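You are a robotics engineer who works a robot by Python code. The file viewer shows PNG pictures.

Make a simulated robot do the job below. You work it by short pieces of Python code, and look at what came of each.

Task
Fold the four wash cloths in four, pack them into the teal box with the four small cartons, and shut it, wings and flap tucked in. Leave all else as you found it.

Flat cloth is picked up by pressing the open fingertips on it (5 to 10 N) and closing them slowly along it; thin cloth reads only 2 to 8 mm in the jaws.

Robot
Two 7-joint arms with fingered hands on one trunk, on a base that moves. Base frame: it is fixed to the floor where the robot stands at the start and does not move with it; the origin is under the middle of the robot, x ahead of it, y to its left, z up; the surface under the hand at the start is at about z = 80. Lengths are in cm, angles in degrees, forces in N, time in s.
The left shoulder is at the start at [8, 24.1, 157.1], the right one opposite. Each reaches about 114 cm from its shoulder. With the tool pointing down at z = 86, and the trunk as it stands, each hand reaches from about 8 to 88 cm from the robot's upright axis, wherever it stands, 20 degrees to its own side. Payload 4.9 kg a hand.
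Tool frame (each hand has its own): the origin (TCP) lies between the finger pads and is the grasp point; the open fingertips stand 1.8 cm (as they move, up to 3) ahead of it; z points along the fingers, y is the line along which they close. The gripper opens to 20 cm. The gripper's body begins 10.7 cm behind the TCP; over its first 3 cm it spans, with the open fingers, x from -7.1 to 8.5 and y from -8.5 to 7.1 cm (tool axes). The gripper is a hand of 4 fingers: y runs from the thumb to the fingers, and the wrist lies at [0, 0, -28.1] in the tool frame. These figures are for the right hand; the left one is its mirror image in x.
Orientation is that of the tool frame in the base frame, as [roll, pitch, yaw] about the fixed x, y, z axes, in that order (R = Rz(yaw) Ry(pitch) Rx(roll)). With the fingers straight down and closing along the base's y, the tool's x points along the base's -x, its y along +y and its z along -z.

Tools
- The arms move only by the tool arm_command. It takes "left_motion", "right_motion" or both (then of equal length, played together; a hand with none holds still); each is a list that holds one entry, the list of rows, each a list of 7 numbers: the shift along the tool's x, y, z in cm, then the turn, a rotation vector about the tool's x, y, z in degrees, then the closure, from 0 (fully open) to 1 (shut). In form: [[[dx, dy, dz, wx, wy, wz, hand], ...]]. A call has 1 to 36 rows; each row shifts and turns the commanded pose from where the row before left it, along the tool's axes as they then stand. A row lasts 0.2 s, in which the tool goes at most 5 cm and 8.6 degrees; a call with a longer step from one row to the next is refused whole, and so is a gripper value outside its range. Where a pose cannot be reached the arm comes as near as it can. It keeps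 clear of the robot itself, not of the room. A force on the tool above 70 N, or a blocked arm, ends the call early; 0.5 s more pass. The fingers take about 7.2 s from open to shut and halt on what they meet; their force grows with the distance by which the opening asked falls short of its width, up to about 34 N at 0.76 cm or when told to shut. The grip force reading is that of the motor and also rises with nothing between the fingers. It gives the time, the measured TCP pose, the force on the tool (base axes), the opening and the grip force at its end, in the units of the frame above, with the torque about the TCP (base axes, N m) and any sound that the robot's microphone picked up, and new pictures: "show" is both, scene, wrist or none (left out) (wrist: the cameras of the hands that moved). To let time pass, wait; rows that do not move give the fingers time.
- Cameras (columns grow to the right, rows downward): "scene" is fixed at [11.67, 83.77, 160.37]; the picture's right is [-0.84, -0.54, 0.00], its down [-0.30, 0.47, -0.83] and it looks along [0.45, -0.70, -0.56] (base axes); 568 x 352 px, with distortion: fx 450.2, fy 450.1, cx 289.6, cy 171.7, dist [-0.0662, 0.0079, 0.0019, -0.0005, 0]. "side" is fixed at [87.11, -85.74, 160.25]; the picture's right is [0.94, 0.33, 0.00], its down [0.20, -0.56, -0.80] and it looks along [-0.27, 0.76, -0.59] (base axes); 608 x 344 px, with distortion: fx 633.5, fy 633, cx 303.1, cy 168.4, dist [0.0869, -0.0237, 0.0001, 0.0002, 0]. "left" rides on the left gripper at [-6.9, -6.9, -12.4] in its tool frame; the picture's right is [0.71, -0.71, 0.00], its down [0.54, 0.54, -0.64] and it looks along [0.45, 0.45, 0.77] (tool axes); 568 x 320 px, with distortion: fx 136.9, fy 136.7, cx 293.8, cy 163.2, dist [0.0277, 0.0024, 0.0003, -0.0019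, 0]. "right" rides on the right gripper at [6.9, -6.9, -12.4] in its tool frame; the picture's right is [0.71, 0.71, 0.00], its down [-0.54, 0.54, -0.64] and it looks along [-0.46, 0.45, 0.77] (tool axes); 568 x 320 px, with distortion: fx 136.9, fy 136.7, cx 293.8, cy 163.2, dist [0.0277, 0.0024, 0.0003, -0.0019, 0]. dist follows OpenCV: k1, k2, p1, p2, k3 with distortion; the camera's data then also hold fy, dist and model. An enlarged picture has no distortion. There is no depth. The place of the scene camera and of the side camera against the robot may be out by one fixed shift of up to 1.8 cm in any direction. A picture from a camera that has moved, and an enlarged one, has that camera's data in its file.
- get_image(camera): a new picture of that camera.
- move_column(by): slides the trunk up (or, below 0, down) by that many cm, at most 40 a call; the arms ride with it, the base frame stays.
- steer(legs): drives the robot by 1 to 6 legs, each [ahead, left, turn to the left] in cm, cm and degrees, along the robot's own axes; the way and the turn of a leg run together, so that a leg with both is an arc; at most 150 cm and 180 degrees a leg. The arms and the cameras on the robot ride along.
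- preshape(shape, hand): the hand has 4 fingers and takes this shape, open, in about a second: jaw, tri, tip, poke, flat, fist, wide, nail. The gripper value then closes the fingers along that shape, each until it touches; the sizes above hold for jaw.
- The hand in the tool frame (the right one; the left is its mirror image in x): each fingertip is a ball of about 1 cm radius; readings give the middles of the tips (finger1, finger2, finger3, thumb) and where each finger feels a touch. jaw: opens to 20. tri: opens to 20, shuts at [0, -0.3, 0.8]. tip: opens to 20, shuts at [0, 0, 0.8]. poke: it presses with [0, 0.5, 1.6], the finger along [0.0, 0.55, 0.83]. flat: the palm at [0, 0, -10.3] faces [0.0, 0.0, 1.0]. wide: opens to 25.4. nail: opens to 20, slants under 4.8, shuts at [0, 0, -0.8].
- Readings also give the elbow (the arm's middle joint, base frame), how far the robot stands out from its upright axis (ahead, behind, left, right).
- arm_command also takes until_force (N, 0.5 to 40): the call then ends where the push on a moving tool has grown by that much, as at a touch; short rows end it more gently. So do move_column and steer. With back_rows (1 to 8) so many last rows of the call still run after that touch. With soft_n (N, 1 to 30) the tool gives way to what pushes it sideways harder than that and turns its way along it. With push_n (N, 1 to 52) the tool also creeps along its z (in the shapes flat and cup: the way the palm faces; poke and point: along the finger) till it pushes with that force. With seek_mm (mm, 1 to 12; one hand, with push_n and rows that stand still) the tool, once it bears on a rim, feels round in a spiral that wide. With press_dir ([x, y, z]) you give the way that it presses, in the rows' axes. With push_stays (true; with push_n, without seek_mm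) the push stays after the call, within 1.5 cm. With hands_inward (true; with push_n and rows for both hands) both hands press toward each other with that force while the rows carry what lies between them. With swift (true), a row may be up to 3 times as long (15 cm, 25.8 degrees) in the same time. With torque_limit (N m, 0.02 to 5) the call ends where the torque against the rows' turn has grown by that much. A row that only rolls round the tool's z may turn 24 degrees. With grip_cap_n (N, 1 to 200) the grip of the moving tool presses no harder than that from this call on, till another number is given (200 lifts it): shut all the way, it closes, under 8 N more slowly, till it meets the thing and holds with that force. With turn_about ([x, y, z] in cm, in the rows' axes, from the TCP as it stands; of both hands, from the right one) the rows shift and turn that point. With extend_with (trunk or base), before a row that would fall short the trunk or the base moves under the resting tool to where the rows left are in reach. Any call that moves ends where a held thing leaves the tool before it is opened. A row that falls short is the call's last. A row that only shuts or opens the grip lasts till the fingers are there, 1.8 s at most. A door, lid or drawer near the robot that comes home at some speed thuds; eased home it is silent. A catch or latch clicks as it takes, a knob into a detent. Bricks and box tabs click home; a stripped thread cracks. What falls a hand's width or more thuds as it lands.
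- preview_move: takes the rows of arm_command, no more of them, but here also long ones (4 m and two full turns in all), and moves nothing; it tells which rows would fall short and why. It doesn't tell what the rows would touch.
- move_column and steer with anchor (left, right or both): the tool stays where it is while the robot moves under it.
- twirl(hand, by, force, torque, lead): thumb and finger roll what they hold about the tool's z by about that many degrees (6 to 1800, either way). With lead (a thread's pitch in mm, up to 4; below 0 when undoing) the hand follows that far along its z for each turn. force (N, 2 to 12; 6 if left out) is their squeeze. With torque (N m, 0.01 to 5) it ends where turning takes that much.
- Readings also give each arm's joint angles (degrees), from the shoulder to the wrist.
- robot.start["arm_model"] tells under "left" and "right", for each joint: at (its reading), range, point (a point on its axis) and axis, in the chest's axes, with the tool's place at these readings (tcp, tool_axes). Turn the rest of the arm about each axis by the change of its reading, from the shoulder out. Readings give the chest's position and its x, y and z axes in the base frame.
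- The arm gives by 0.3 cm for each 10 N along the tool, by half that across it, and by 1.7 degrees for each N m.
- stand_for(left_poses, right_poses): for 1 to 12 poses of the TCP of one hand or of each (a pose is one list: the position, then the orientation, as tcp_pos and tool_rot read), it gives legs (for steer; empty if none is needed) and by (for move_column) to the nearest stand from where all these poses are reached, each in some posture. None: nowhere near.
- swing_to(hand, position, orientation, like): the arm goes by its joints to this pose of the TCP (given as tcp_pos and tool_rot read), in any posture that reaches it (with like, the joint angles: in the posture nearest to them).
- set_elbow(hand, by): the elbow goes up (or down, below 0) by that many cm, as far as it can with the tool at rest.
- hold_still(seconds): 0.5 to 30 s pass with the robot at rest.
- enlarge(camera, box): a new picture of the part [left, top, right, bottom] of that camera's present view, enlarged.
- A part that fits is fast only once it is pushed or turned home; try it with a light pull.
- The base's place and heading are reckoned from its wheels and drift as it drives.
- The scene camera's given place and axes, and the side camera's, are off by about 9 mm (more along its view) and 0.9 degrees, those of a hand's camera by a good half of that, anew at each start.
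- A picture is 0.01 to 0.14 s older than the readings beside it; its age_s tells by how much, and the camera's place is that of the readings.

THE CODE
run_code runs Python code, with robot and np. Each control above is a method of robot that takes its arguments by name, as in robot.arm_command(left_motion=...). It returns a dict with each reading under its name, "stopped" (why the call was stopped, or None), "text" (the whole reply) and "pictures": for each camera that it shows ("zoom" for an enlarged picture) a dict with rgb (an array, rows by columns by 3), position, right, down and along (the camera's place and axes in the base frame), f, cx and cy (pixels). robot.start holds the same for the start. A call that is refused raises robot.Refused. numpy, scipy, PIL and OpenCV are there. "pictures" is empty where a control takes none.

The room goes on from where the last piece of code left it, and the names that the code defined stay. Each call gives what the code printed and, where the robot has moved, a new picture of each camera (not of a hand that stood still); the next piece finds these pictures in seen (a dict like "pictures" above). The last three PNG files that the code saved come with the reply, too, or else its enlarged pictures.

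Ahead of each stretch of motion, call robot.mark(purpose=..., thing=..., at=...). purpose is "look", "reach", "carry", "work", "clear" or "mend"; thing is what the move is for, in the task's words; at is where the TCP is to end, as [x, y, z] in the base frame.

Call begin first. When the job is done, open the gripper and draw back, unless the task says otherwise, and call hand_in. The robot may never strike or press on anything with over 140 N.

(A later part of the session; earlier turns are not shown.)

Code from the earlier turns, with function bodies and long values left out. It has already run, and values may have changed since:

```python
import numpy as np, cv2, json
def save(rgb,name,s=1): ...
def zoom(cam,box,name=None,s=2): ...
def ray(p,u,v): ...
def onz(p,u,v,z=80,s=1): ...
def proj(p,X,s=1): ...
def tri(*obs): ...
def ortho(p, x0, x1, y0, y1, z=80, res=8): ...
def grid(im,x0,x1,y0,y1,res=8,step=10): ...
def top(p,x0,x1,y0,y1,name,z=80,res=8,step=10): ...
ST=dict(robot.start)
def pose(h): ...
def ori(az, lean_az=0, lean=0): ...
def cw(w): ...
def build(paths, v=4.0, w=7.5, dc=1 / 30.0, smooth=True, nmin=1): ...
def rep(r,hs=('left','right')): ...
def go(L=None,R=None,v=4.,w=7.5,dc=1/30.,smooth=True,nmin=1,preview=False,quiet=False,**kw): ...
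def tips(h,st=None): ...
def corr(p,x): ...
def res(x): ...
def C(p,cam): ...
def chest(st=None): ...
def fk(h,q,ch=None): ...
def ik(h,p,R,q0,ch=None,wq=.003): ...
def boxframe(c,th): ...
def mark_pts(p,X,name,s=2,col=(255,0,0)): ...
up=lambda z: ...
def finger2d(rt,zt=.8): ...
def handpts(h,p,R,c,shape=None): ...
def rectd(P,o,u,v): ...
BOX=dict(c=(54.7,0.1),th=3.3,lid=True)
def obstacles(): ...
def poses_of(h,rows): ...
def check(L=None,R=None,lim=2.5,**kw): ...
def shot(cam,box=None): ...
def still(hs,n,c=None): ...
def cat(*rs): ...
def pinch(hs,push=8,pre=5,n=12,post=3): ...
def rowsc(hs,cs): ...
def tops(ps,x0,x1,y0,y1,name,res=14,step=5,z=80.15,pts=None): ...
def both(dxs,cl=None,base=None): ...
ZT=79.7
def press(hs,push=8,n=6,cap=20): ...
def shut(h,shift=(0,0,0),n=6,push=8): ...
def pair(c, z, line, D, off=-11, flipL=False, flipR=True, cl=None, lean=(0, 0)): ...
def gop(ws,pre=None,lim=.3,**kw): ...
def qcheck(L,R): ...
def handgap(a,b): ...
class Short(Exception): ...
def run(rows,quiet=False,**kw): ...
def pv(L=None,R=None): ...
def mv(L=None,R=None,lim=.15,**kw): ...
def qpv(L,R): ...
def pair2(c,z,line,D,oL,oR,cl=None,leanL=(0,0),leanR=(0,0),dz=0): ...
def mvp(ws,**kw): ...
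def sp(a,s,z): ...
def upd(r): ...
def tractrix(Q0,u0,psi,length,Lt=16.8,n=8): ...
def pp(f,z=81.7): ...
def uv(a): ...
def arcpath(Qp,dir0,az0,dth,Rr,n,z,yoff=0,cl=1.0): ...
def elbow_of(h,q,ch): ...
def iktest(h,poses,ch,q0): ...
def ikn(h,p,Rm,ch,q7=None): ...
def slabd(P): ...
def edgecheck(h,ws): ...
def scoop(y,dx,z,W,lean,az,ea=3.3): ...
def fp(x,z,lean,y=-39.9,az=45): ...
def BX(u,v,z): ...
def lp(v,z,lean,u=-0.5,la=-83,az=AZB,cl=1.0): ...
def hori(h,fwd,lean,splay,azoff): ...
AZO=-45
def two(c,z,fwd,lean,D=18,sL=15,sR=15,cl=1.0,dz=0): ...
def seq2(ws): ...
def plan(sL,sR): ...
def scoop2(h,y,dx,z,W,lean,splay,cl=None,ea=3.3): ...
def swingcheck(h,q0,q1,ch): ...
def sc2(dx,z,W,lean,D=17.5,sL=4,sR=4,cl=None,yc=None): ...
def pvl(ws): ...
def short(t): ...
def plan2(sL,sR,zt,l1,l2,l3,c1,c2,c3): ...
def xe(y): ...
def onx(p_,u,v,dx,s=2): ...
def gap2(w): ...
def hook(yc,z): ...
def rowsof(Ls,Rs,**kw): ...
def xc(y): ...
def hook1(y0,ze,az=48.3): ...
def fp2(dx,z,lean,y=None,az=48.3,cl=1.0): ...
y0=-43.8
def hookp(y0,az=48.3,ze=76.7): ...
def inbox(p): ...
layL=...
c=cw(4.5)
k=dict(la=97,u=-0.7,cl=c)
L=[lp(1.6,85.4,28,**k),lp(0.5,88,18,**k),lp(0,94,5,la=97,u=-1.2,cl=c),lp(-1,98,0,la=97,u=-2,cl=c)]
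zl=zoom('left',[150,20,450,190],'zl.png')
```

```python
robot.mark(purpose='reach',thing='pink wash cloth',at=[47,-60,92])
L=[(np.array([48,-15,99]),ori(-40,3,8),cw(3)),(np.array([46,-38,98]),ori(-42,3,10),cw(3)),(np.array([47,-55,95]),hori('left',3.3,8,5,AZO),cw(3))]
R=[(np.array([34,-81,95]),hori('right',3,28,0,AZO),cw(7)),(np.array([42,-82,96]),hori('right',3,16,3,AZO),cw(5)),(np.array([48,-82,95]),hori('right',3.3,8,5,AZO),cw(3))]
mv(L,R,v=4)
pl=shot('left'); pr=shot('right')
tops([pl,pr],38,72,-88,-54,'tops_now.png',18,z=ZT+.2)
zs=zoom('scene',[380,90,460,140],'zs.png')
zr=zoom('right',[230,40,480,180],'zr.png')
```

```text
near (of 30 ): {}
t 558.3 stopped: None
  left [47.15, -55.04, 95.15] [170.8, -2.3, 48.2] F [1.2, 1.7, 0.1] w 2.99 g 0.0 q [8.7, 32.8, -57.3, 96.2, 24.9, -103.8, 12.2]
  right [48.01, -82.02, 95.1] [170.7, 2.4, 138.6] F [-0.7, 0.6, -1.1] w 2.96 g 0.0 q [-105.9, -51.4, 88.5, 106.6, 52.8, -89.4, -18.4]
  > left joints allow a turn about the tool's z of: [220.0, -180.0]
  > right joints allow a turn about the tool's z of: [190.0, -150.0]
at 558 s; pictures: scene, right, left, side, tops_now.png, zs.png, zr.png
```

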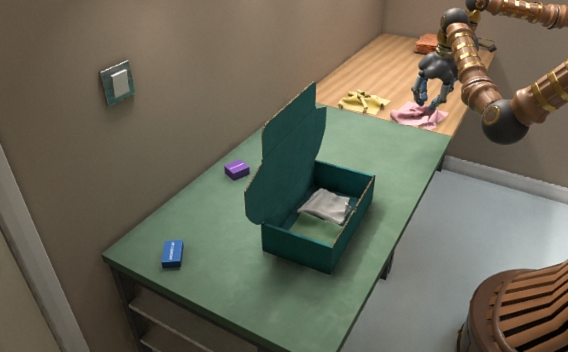

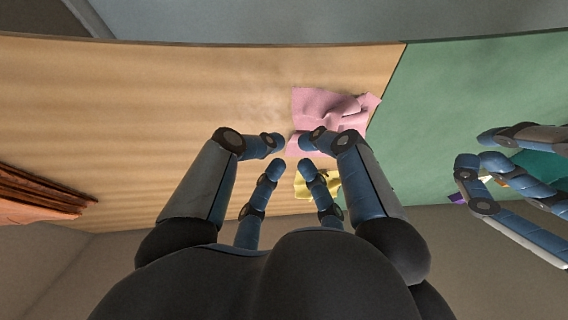

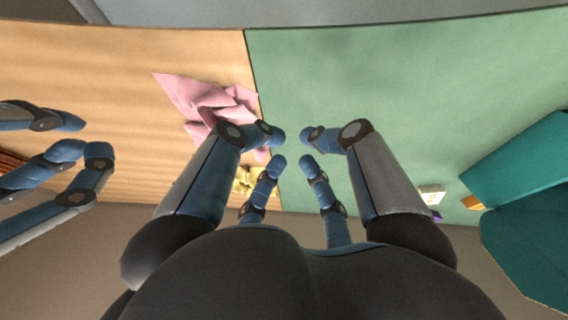

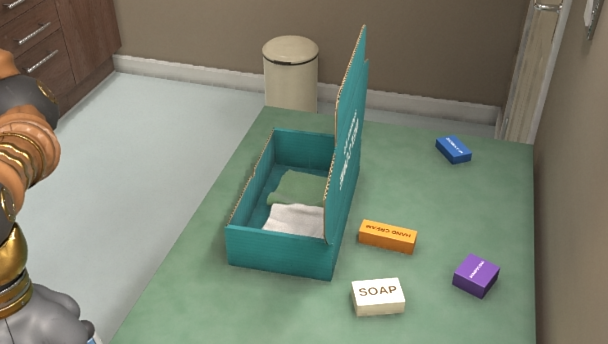

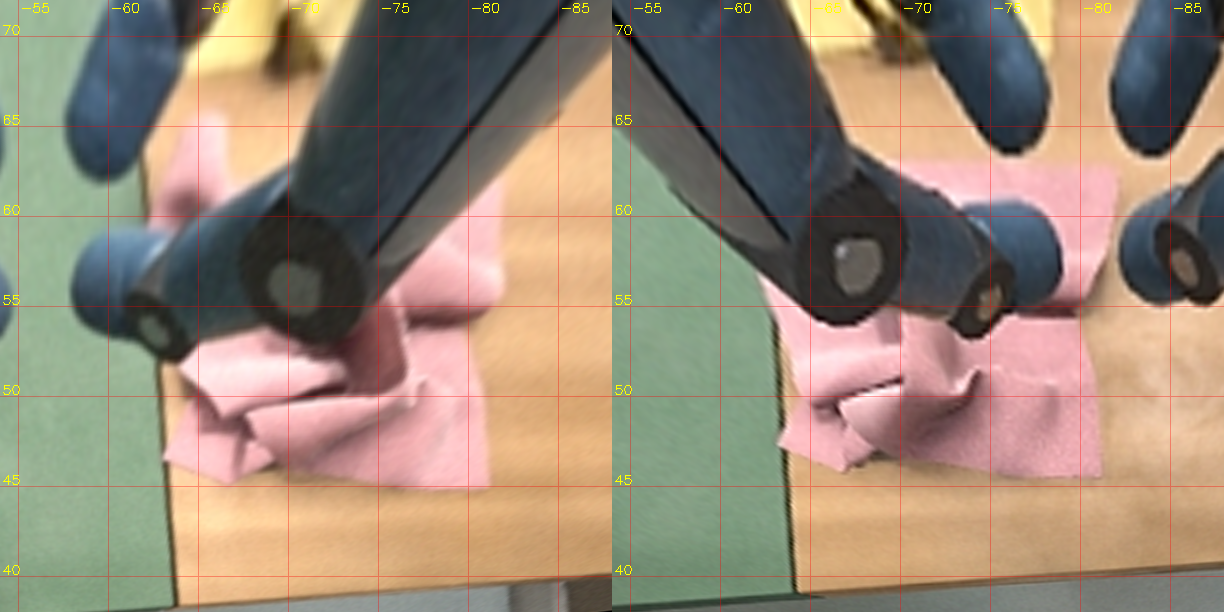

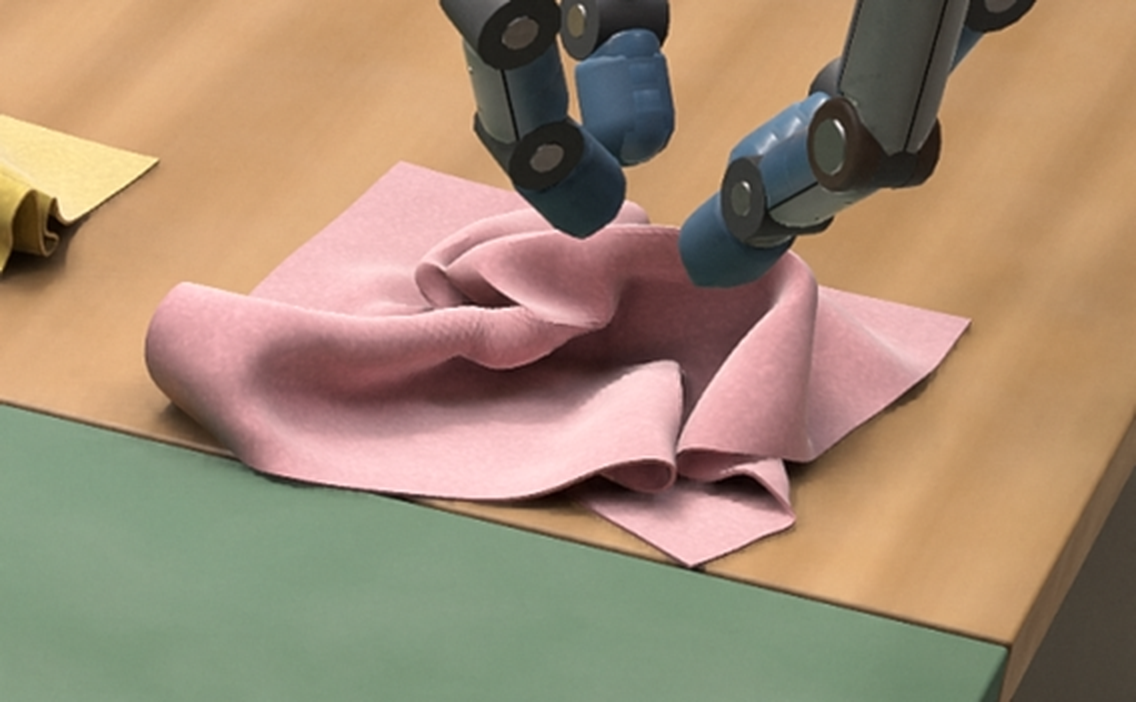

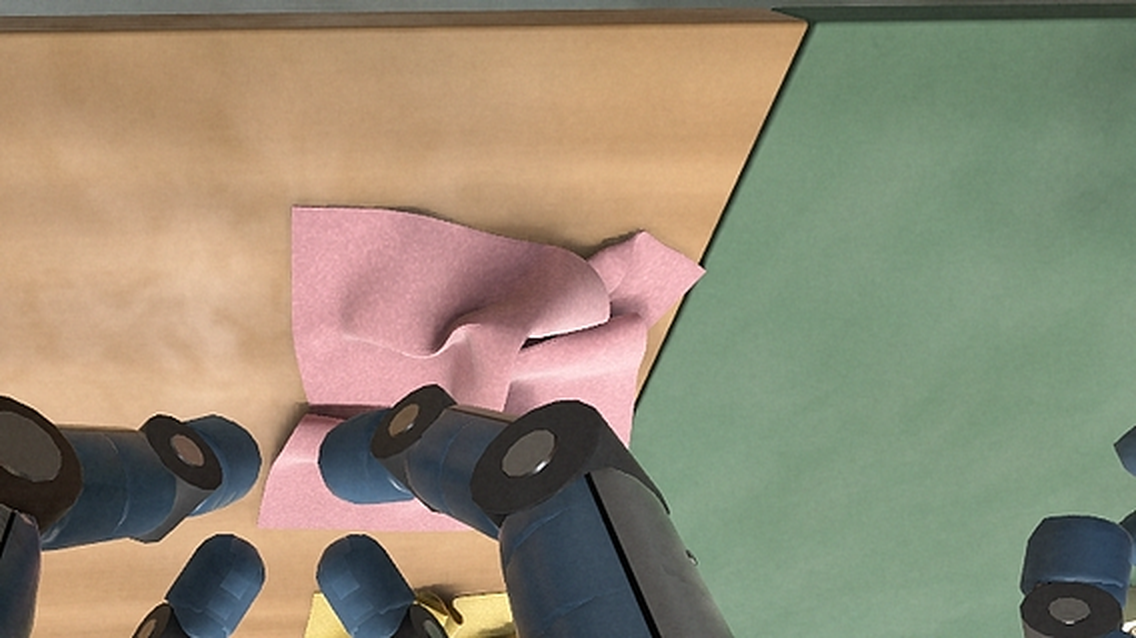

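```python
ps=zoom('scene',[360,60,480,160]); pd=shot('side')
tops([C(ps,'scene'),C(pd,'side')],32,95,-100,-45,'t.png',res=11)
save(shot('scene')['rgb'],'sc.png',2); save(pd['rgb'],'sd.png',2)
```

```text
at 558 s; pictures: t.png, sc.png, sd.png
```

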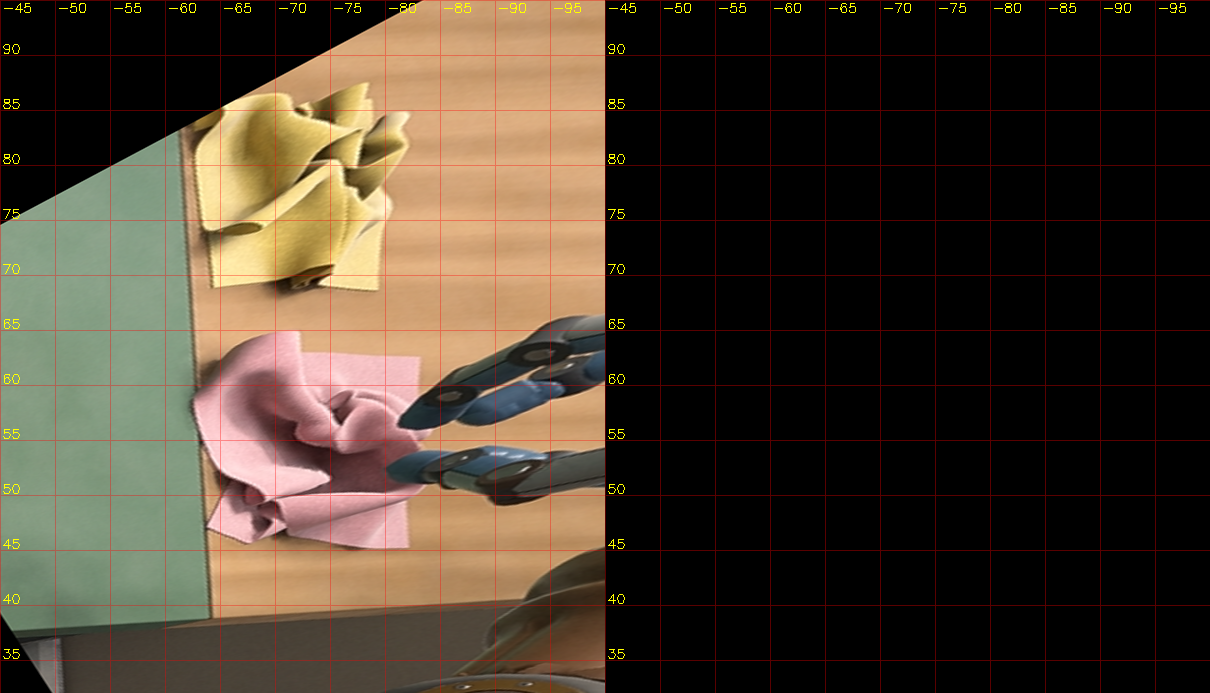

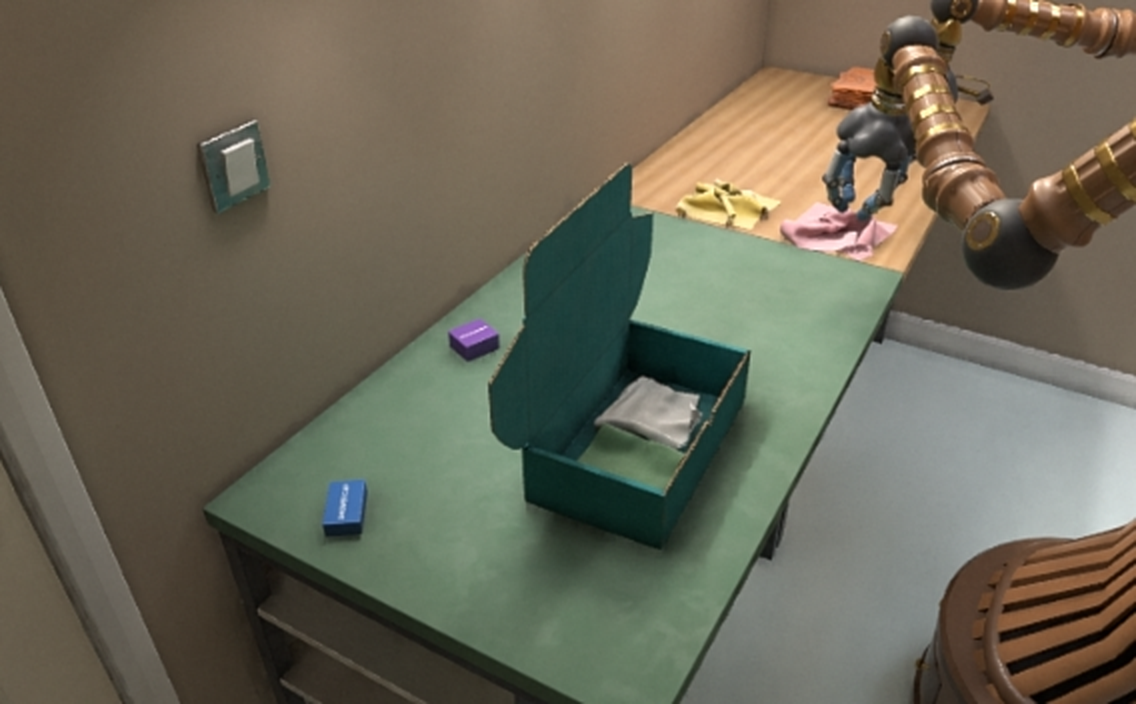

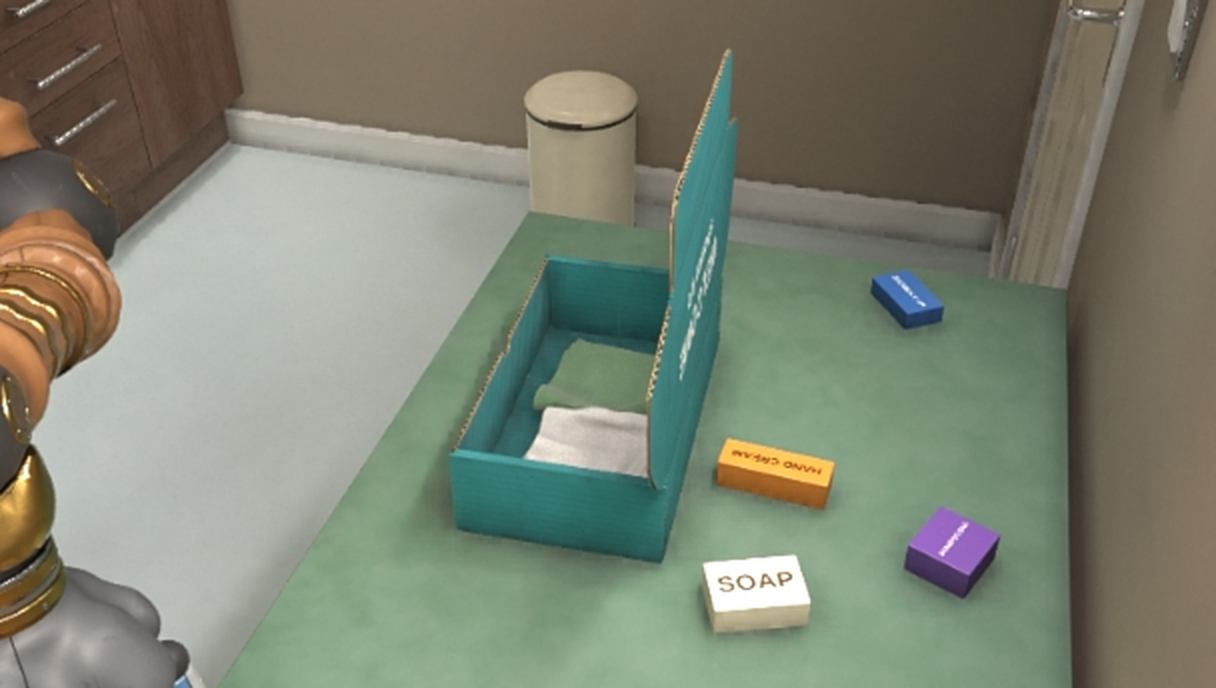

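```python
pl=shot('left'); pr=shot('right')
save(pl['rgb'],'l.png',2); save(pr['rgb'],'r.png',2)
tops([pl,pr],34,70,-90,-54,'t.png',res=18)
print(pose('left')[0],pose('right')[0]); print(np.round(tips('left'),1)); print(np.round(tips('right'),1))
```

```text
[ 47.15 -55.04  95.15] [ 48.01 -82.02  95.1 ]
[[ 45.6 -57.   94.3]
 [ 49.1 -56.8  94.8]
 [ 48.9 -53.2  94.4]
 [ 45.4 -53.4  94. ]]
[[ 46.3 -80.4  94.2]
 [ 49.7 -80.1  94.7]
 [ 50.  -83.6  94.4]
 [ 46.6 -83.8  93.9]]
at 558 s; pictures: l.png, r.png, t.png
```

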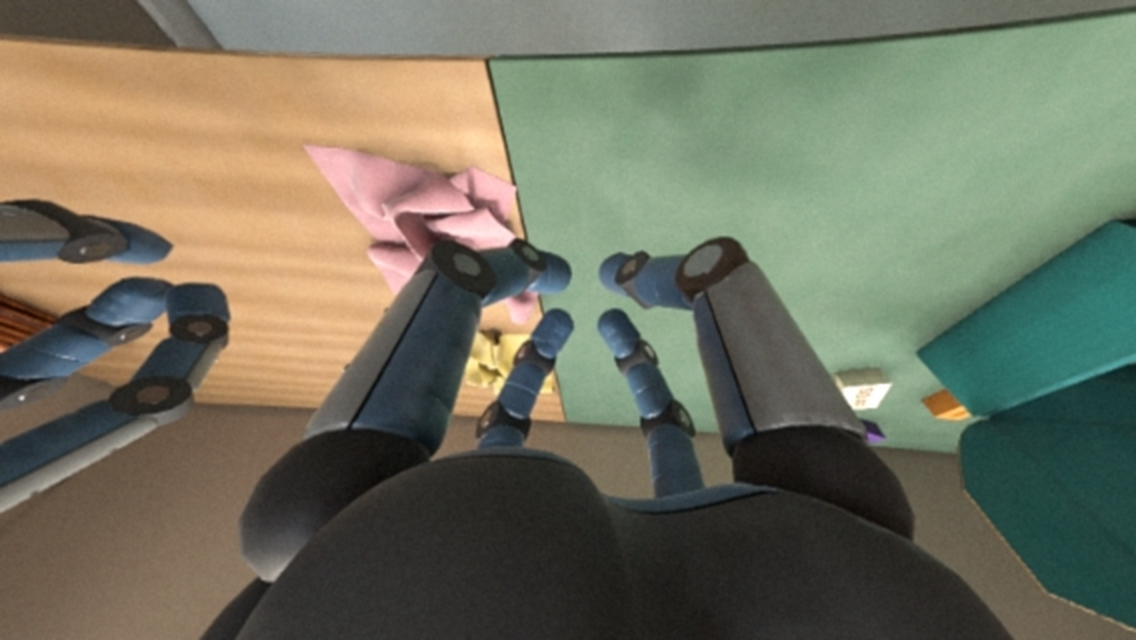

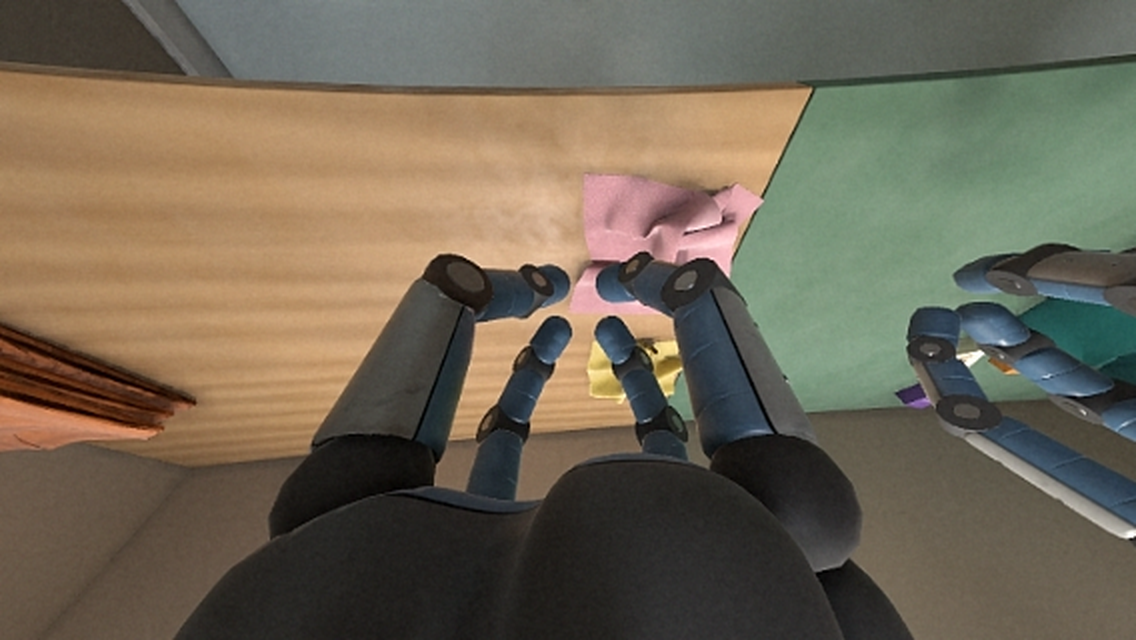

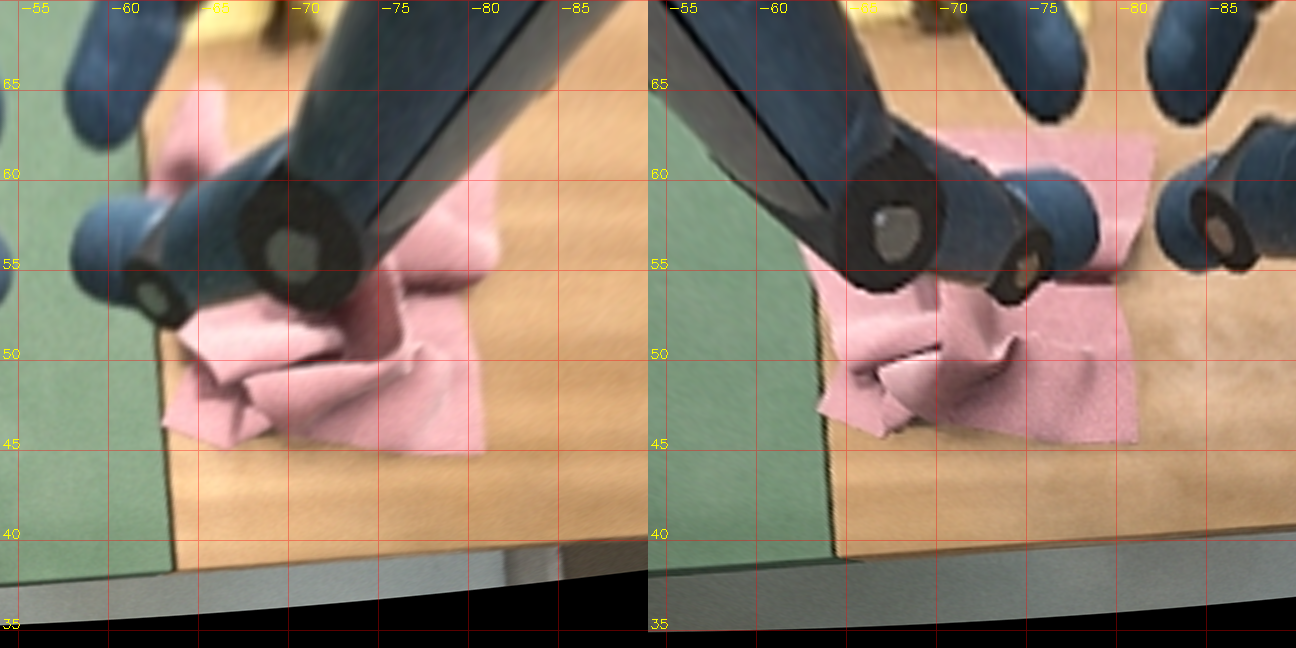

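```python
def tipat(h,P,W=18,lean=0,splay=-2.5,fwd=3.3,side='in',row='far',zt=0.9):
    s=1 if h=='left' else -1
    Rm=hori(h,fwd,lean,splay,AZO)
    want=(1 if row=='far' else -1)*np.array([*uv(fwd),0])+(-s if side=='in' else s)*np.array([*uv(fwd+90),0])
    c=[np.array([a*(W/2+1),b*(W/2+1),zt]) for a,b in((1,0),(0,1),(-1,0),(0,-1))]
    t=max(c,key=lambda q:Rm.apply(q)@want)
    return (np.array(P,float)-Rm.apply(t),Rm,cw(W))
PL=np.array([46.9,-65.2,0]); PR=np.array([47.0,-79.2,0]); Z=lambda z:np.array([0,0,z])
L=[tipat('left',PL+Z(83.5))]; R=[tipat('right',PR+Z(83.5))]
print(L[0][0],R[0][0])
L2=L+[tipat('left',PL+Z(81)),tipat('left',[38.8,-55.5,81])]; R2=R+[tipat('right',PR+Z(81)),tipat('right',[40.1,-77,81])]
print(check(L2,R2)); print(pv(L2,R2))
print(ST['left_elbow'],ST['right_elbow'],ST['chest position'],ST['trunk travel left (down, up)'])
```

```text
[ 39.44 -58.59  84.71] [ 40.35 -86.62  84.71]
near (of 16 ): {('left', 'table'): (0.0, 8), ('right', 'table'): (0.0, 8)}
0.0
True
[18.6, -21.21, 110.6] [6.5, -102.4, 119.0] [-14.96, -46.34, 146.99] [-48.8, 35.2]
at 558 s; pictures: scene, side
```

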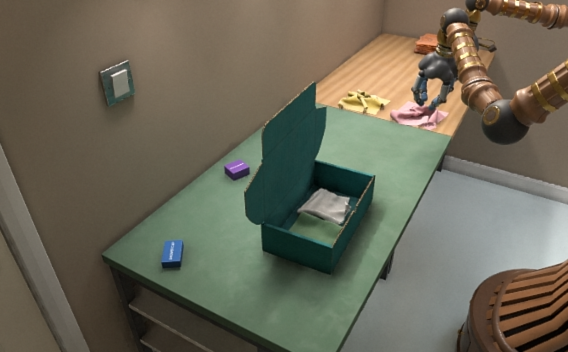

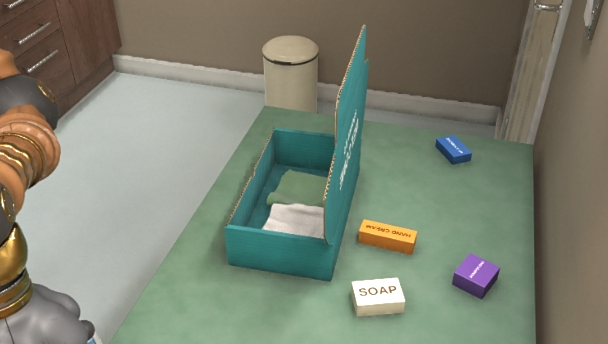

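```python
robot.mark(purpose='reach',thing='pink wash cloth, near corners',at=[39.4,-58.6,82.1])
r=go([tipat('left',PL+Z(82.6))],[tipat('right',PR+Z(82.6))])
print(np.round(tips('left'),1)); print(np.round(tips('right'),1))
pl=shot('left'); pr=shot('right')
tl=tips('left'); tr=tips('right')
tops([pl,pr],34,64,-88,-56,'t.png',res=18,pts=[PL,PR])
save(pl['rgb'],'l.png',2); save(pr['rgb'],'r.png',2)
```

```text
t 563.6 stopped: None
  left [39.34, -58.67, 83.85] [-178.4, -1.5, 48.1] F [1.8, 1.7, -0.2] w 17.54 g 0.1 q [0.8, 29.8, -59.8, 84.1, 24.7, -101.1, 17.2]
  right [40.27, -86.61, 83.71] [-178.3, 1.5, 138.2] F [0.4, 0.2, -0.4] w 17.54 g 0.1 q [-99.2, -49.0, 75.6, 102.0, 44.8, -88.2, -19.8]
  > left joints allow a turn about the tool's z of: [220.0, -170.0]
  > right joints allow a turn about the tool's z of: [220.0, -160.0]
[[ 32.7 -66.   82.8]
 [ 46.7 -65.3  82.6]
 [ 45.9 -51.2  83.2]
 [ 31.9 -52.   83.3]]
[[ 32.9 -80.   82.6]
 [ 46.9 -79.2  82.5]
 [ 47.7 -93.3  83.1]
 [ 33.7 -94.   83.2]]
at 564 s; pictures: scene, right, left, side, t.png, l.png, r.png
```

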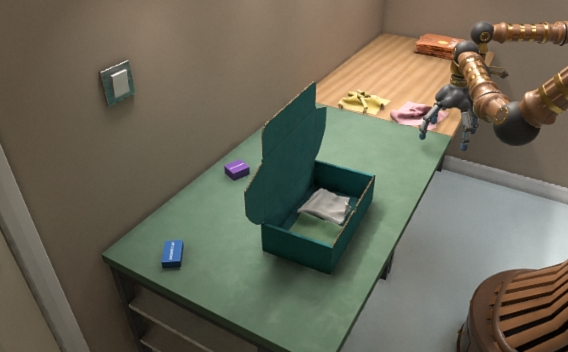

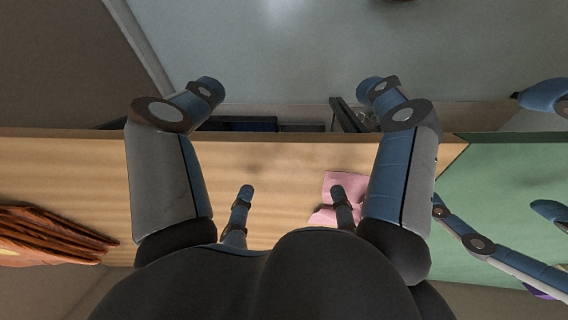

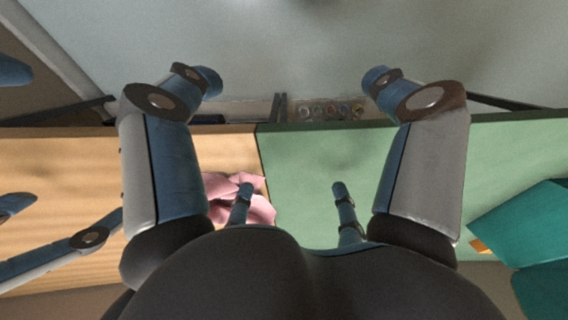

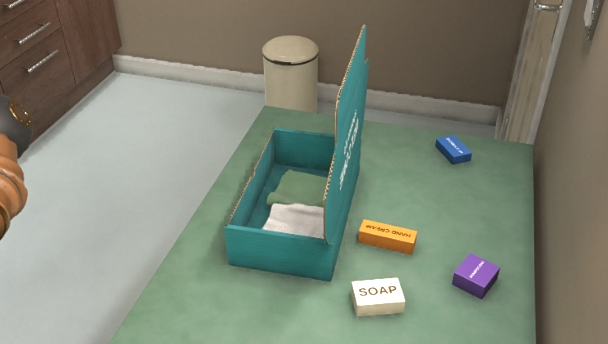

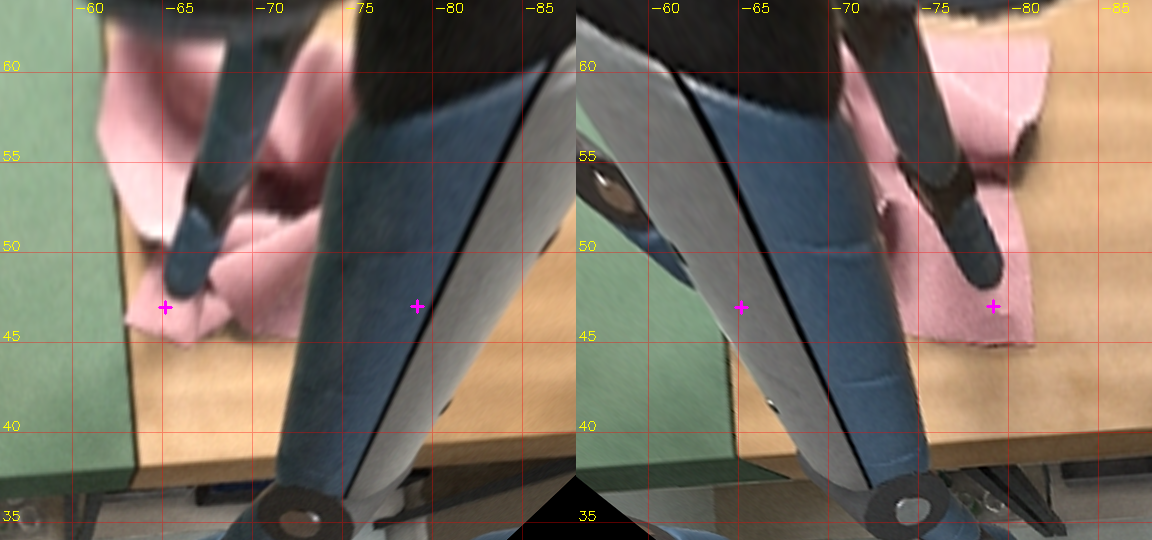

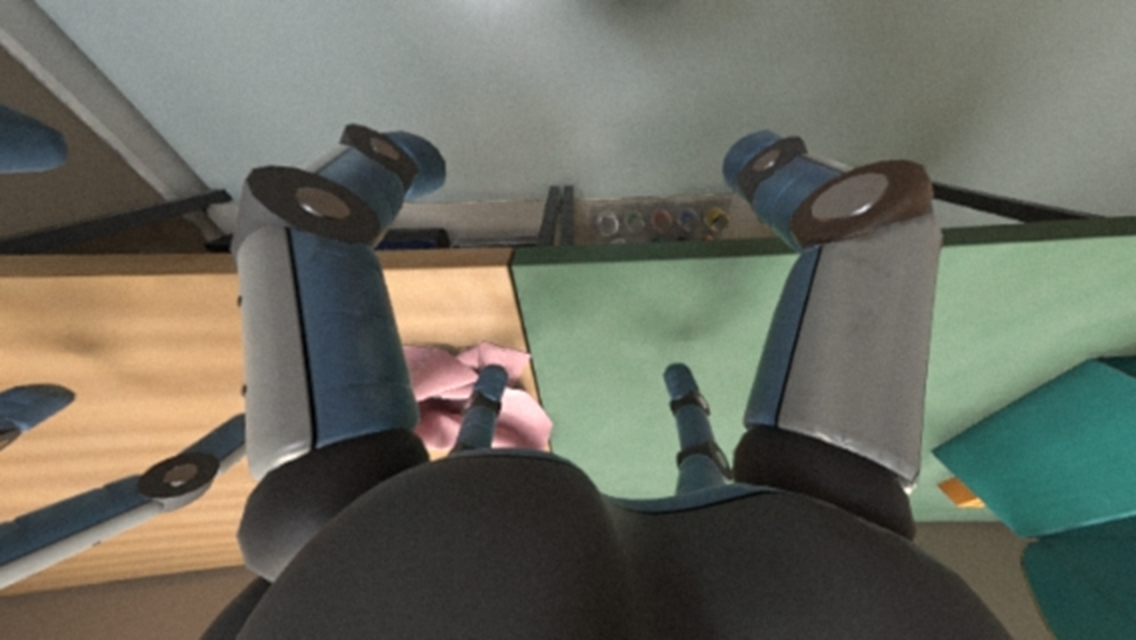

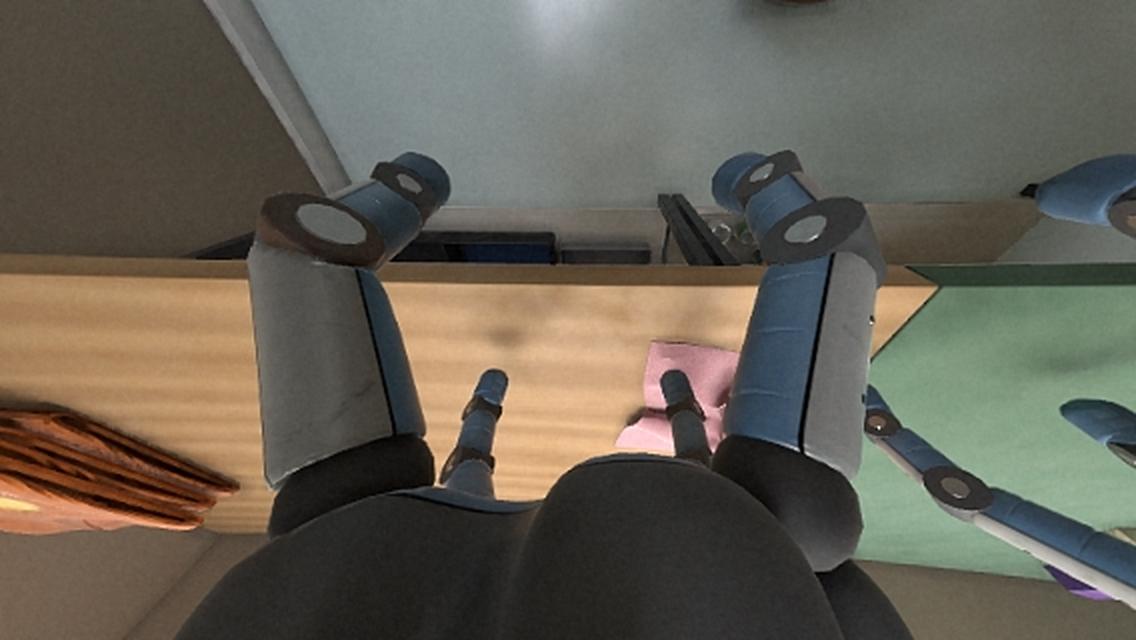

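```python
PL=np.array([46.9,-65.3,0]); PR=np.array([51.0,-78.6,0])
robot.mark(purpose='work',thing='pink wash cloth: pull its near edge straight',at=[31.5,-51.2,82.0])
r=go([tipat('left',PL+Z(82.2)),tipat('left',PL+Z(80.8))],[tipat('right',PR+Z(82.4)),tipat('right',PR+Z(80.8))],v=[2.5,0.6])
print(np.round(tips('left'),2)); print(np.round(tips('right'),2))
pl=shot('left'); pr=shot('right')
tops([pl,pr],34,64,-88,-56,'t.png',res=18,pts=[PL,PR])
```

```text
t 565.2 stopped: None
  left [39.48, -58.58, 82.14] [-178.3, -1.7, 48.1] F [1.5, 2.4, 3.9] w 17.88 g 0.1 q [0.4, 29.5, -59.9, 81.8, 24.1, -98.8, 16.6]
  right [44.32, -86.02, 82.16] [-178.4, 1.9, 138.6] F [0.4, -0.4, 2.2] w 17.88 g 0.1 q [-105.9, -47.8, 79.9, 94.5, 44.5, -86.3, -21.8]
  > left joints allow a turn about the tool's z of: [220.0, -170.0]
  > right joints allow a turn about the tool's z of: [210.0, -150.0]
[[ 32.85 -65.88  81.07]
 [ 47.01 -65.17  81.  ]
 [ 46.06 -51.14  81.5 ]
 [ 32.04 -51.87  81.63]]
[[ 36.84 -79.48  81.05]
 [ 50.98 -78.62  81.09]
 [ 51.77 -92.7   81.68]
 [ 37.75 -93.56  81.6 ]]
at 565 s; pictures: scene, right, left, side, t.png
```

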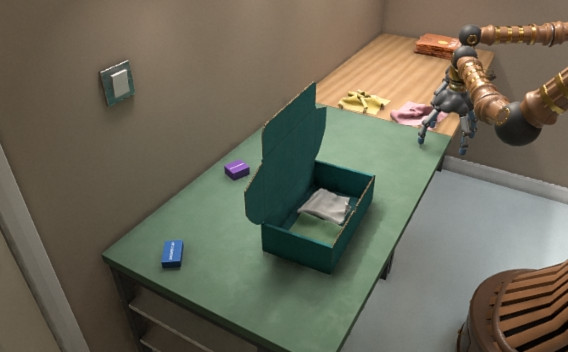

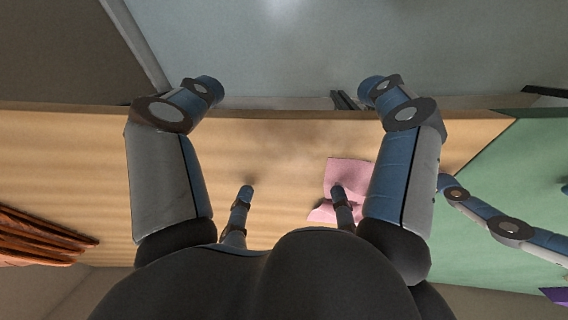

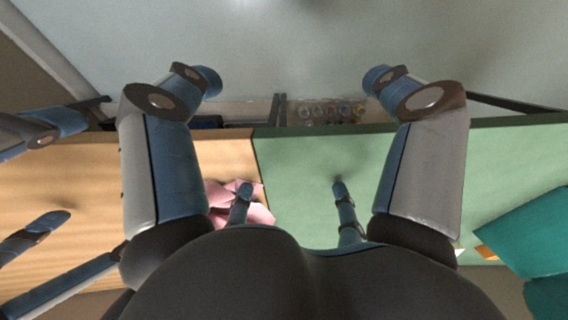

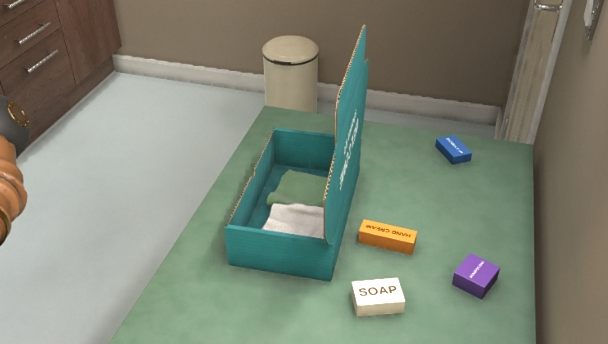

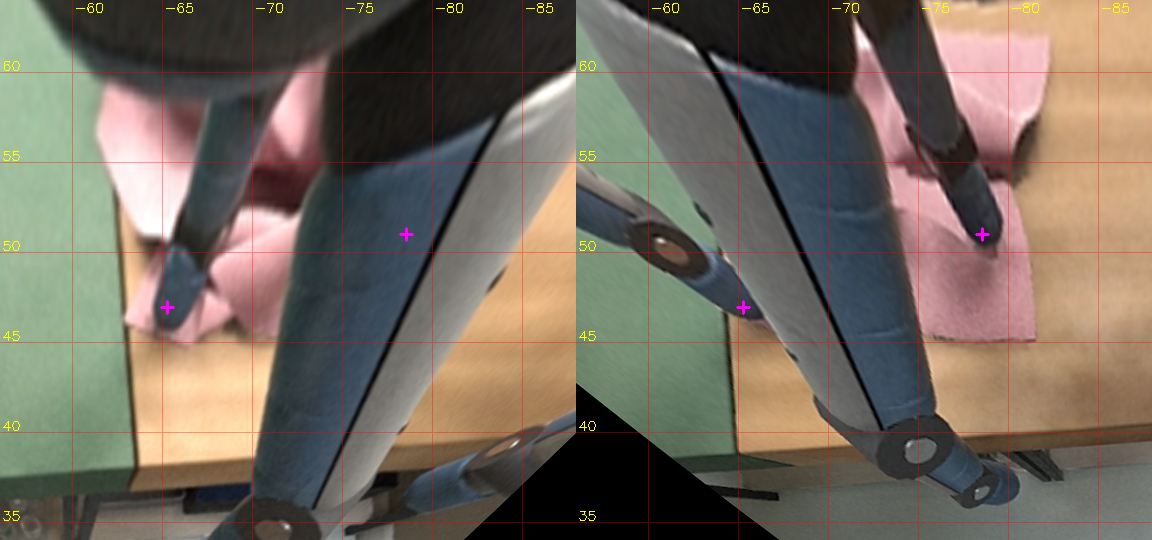

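```python
r=go([tipat('left',[46.7,-65.0,80.7]),tipat('left',[44.3,-58.4,80.7]),tipat('left',[39.1,-57.8,80.7])],
     [tipat('right',[50.9,-78.6,80.62]),tipat('right',[49.0,-78.6,80.62]),tipat('right',[44.2,-78.6,80.62])],v=[0.5,0.9,0.9])
print(np.round(tips('left'),2)); print(np.round(tips('right'),2))
pl=shot('left'); pr=shot('right'); ps=zoom('scene',[375,85,475,160],'s.png')
tops([pl,pr],30,64,-86,-52,'t.png',res=18)
```

```text
t 568.8 stopped: None
  left [31.81, -51.31, 82.0] [-179.0, -2.0, 49.0] F [3.9, 1.3, 6.9] w 17.95 g 0.1 q [21.4, 13.2, -69.7, 100.2, 10.9, -105.6, 9.0]
  right [37.68, -85.99, 81.99] [-179.2, 1.8, 138.0] F [1.8, -0.7, 4.4] w 17.99 g 0.0 q [-94.3, -46.9, 71.7, 104.2, 41.9, -86.9, -20.3]
  > left joints allow a turn about the tool's z of: [230.0, -170.0]
  > right joints allow a turn about the tool's z of: [230.0, -160.0]
[[ 25.3  -58.71  80.88]
 [ 39.29 -57.74  81.  ]
 [ 38.29 -43.77  81.41]
 [ 24.27 -44.72  81.37]]
[[ 30.27 -79.36  80.9 ]
 [ 44.37 -78.63  80.99]
 [ 45.06 -92.73  81.49]
 [ 31.04 -93.46  81.29]]
at 569 s; pictures: scene, right, left, side, s.png, t.png
```

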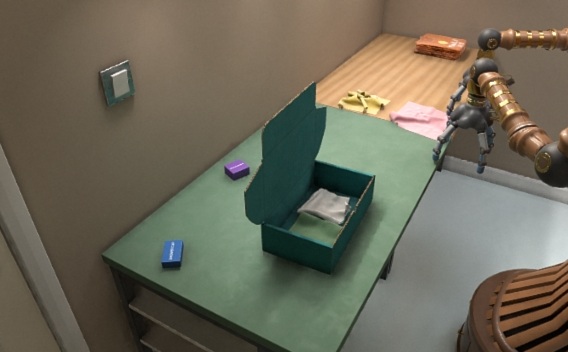

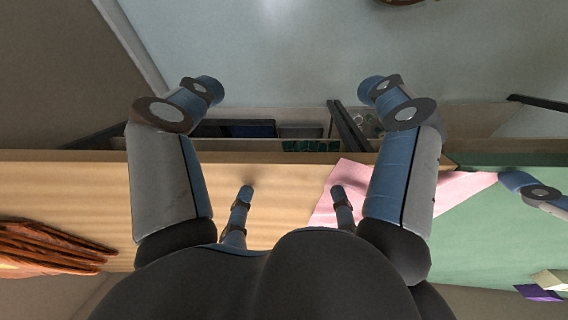

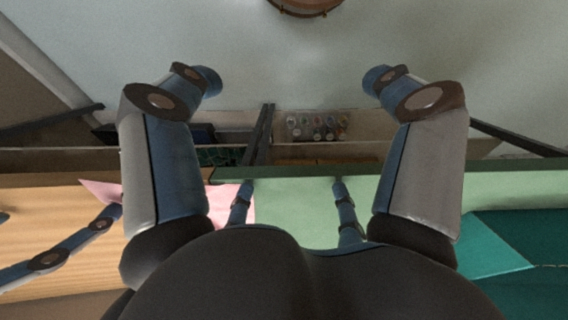

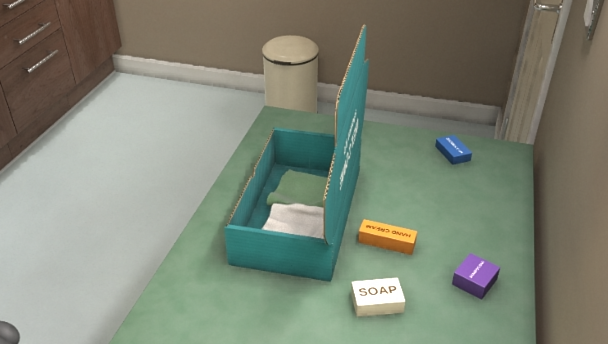

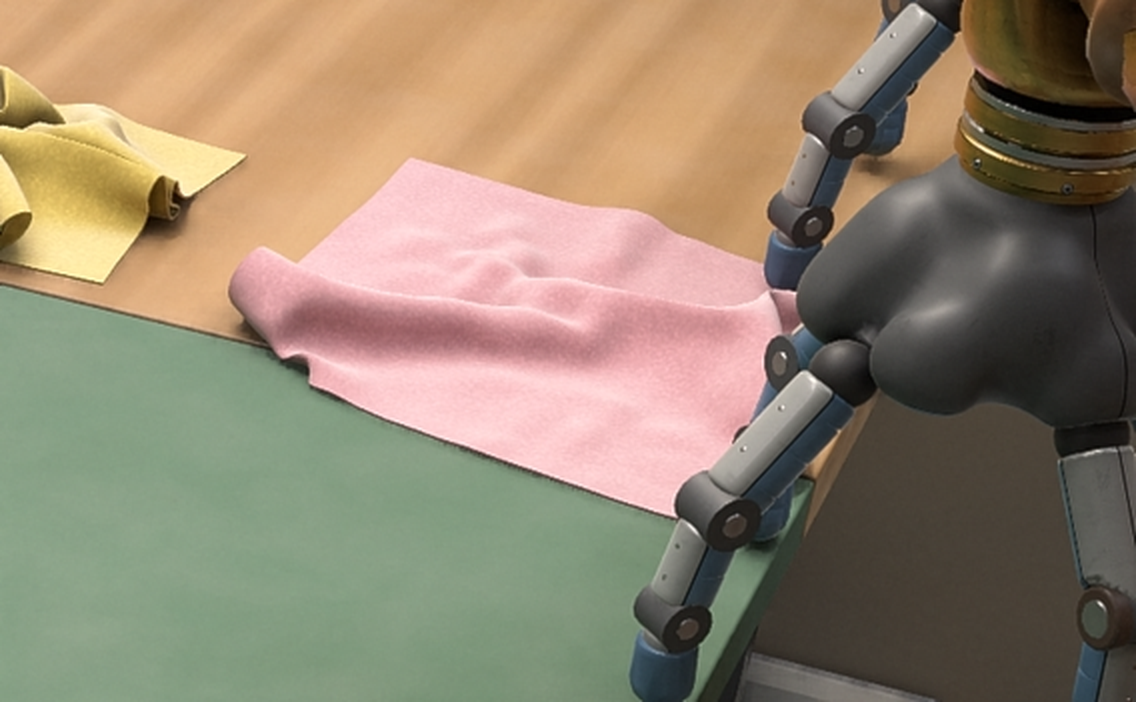

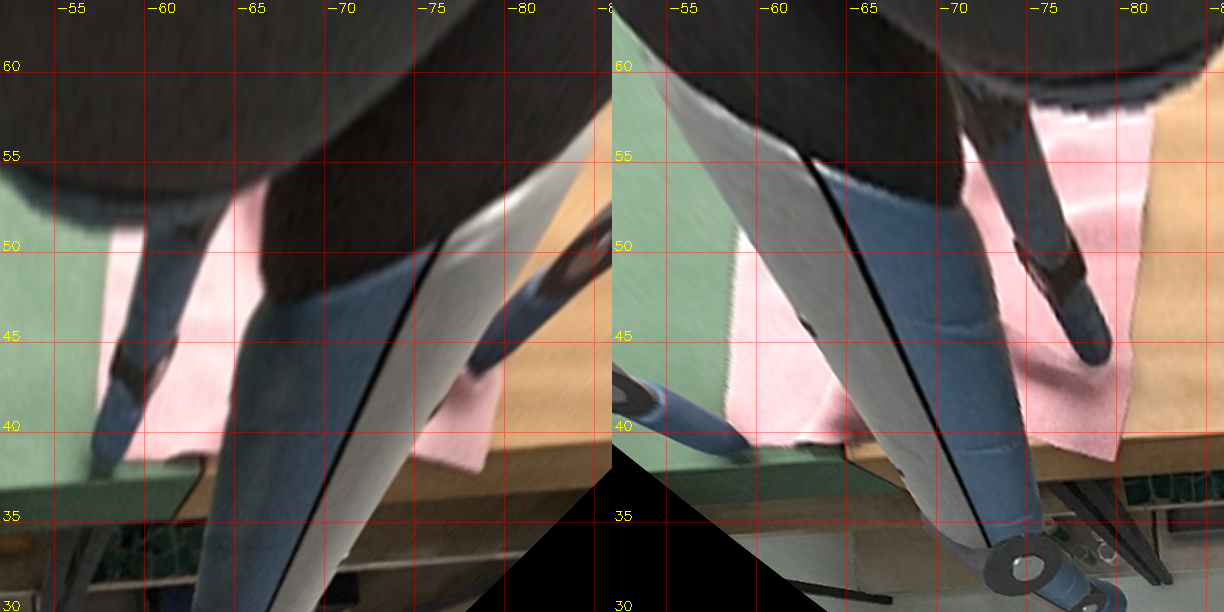

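```python
robot.mark(purpose='work',thing='pink wash cloth: draw its near edge over the table edge',at=[31.3,-52,82.0])
r=go([tipat('left',[39.3,-57.8,82.3]),tipat('left',[45.3,-60.0,82.3]),tipat('left',[45.5,-60.1,80.75])],
     [tipat('right',[44.4,-78.6,81.9]),tipat('right',[45.7,-78.3,81.9]),tipat('right',[45.8,-78.3,80.65])],v=[1.0,2.2,0.7])
print(np.round(tips('left'),2)); print(np.round(tips('right'),2))
pl=shot('left'); pr=shot('right'); ps=zoom('scene',[375,85,475,160],'s.png')
tops([pl,pr],30,64,-86,-52,'t.png',res=18)
```

```text
t 570.9 stopped: None
  left [37.8, -53.5, 82.0] [-178.8, -1.7, 47.8] F [-1.4, 3.8, 8.5] w 17.88 g 0.1 q [10.5, 23.4, -63.2, 89.8, 19.6, -101.6, 11.6]
  right [39.08, -85.77, 82.0] [-178.8, 1.9, 138.5] F [-2.6, -1.5, 9.3] w 17.92 g 0.1 q [-97.3, -46.8, 73.7, 102.0, 42.2, -87.1, -20.7]
  > left_touch: [-, [-0.64, 10.39, 1.75], -, -]
  > right_touch: [-, [0.65, 10.59, 1.71], -, -]
  > left joints allow a turn about the tool's z of: [220.0, -170.0]
  > right joints allow a turn about the tool's z of: [230.0, -160.0]
[[ 31.13 -60.77  80.93]
 [ 45.14 -60.07  81.02]
 [ 44.43 -46.1   81.36]
 [ 30.4  -46.75  81.4 ]]
[[ 31.61 -79.21  80.89]
 [ 45.68 -78.36  80.99]
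 [ 46.52 -92.45  81.52]
 [ 32.51 -93.17  81.37]]
at 571 s; pictures: scene, right, left, side, s.png, t.png
```

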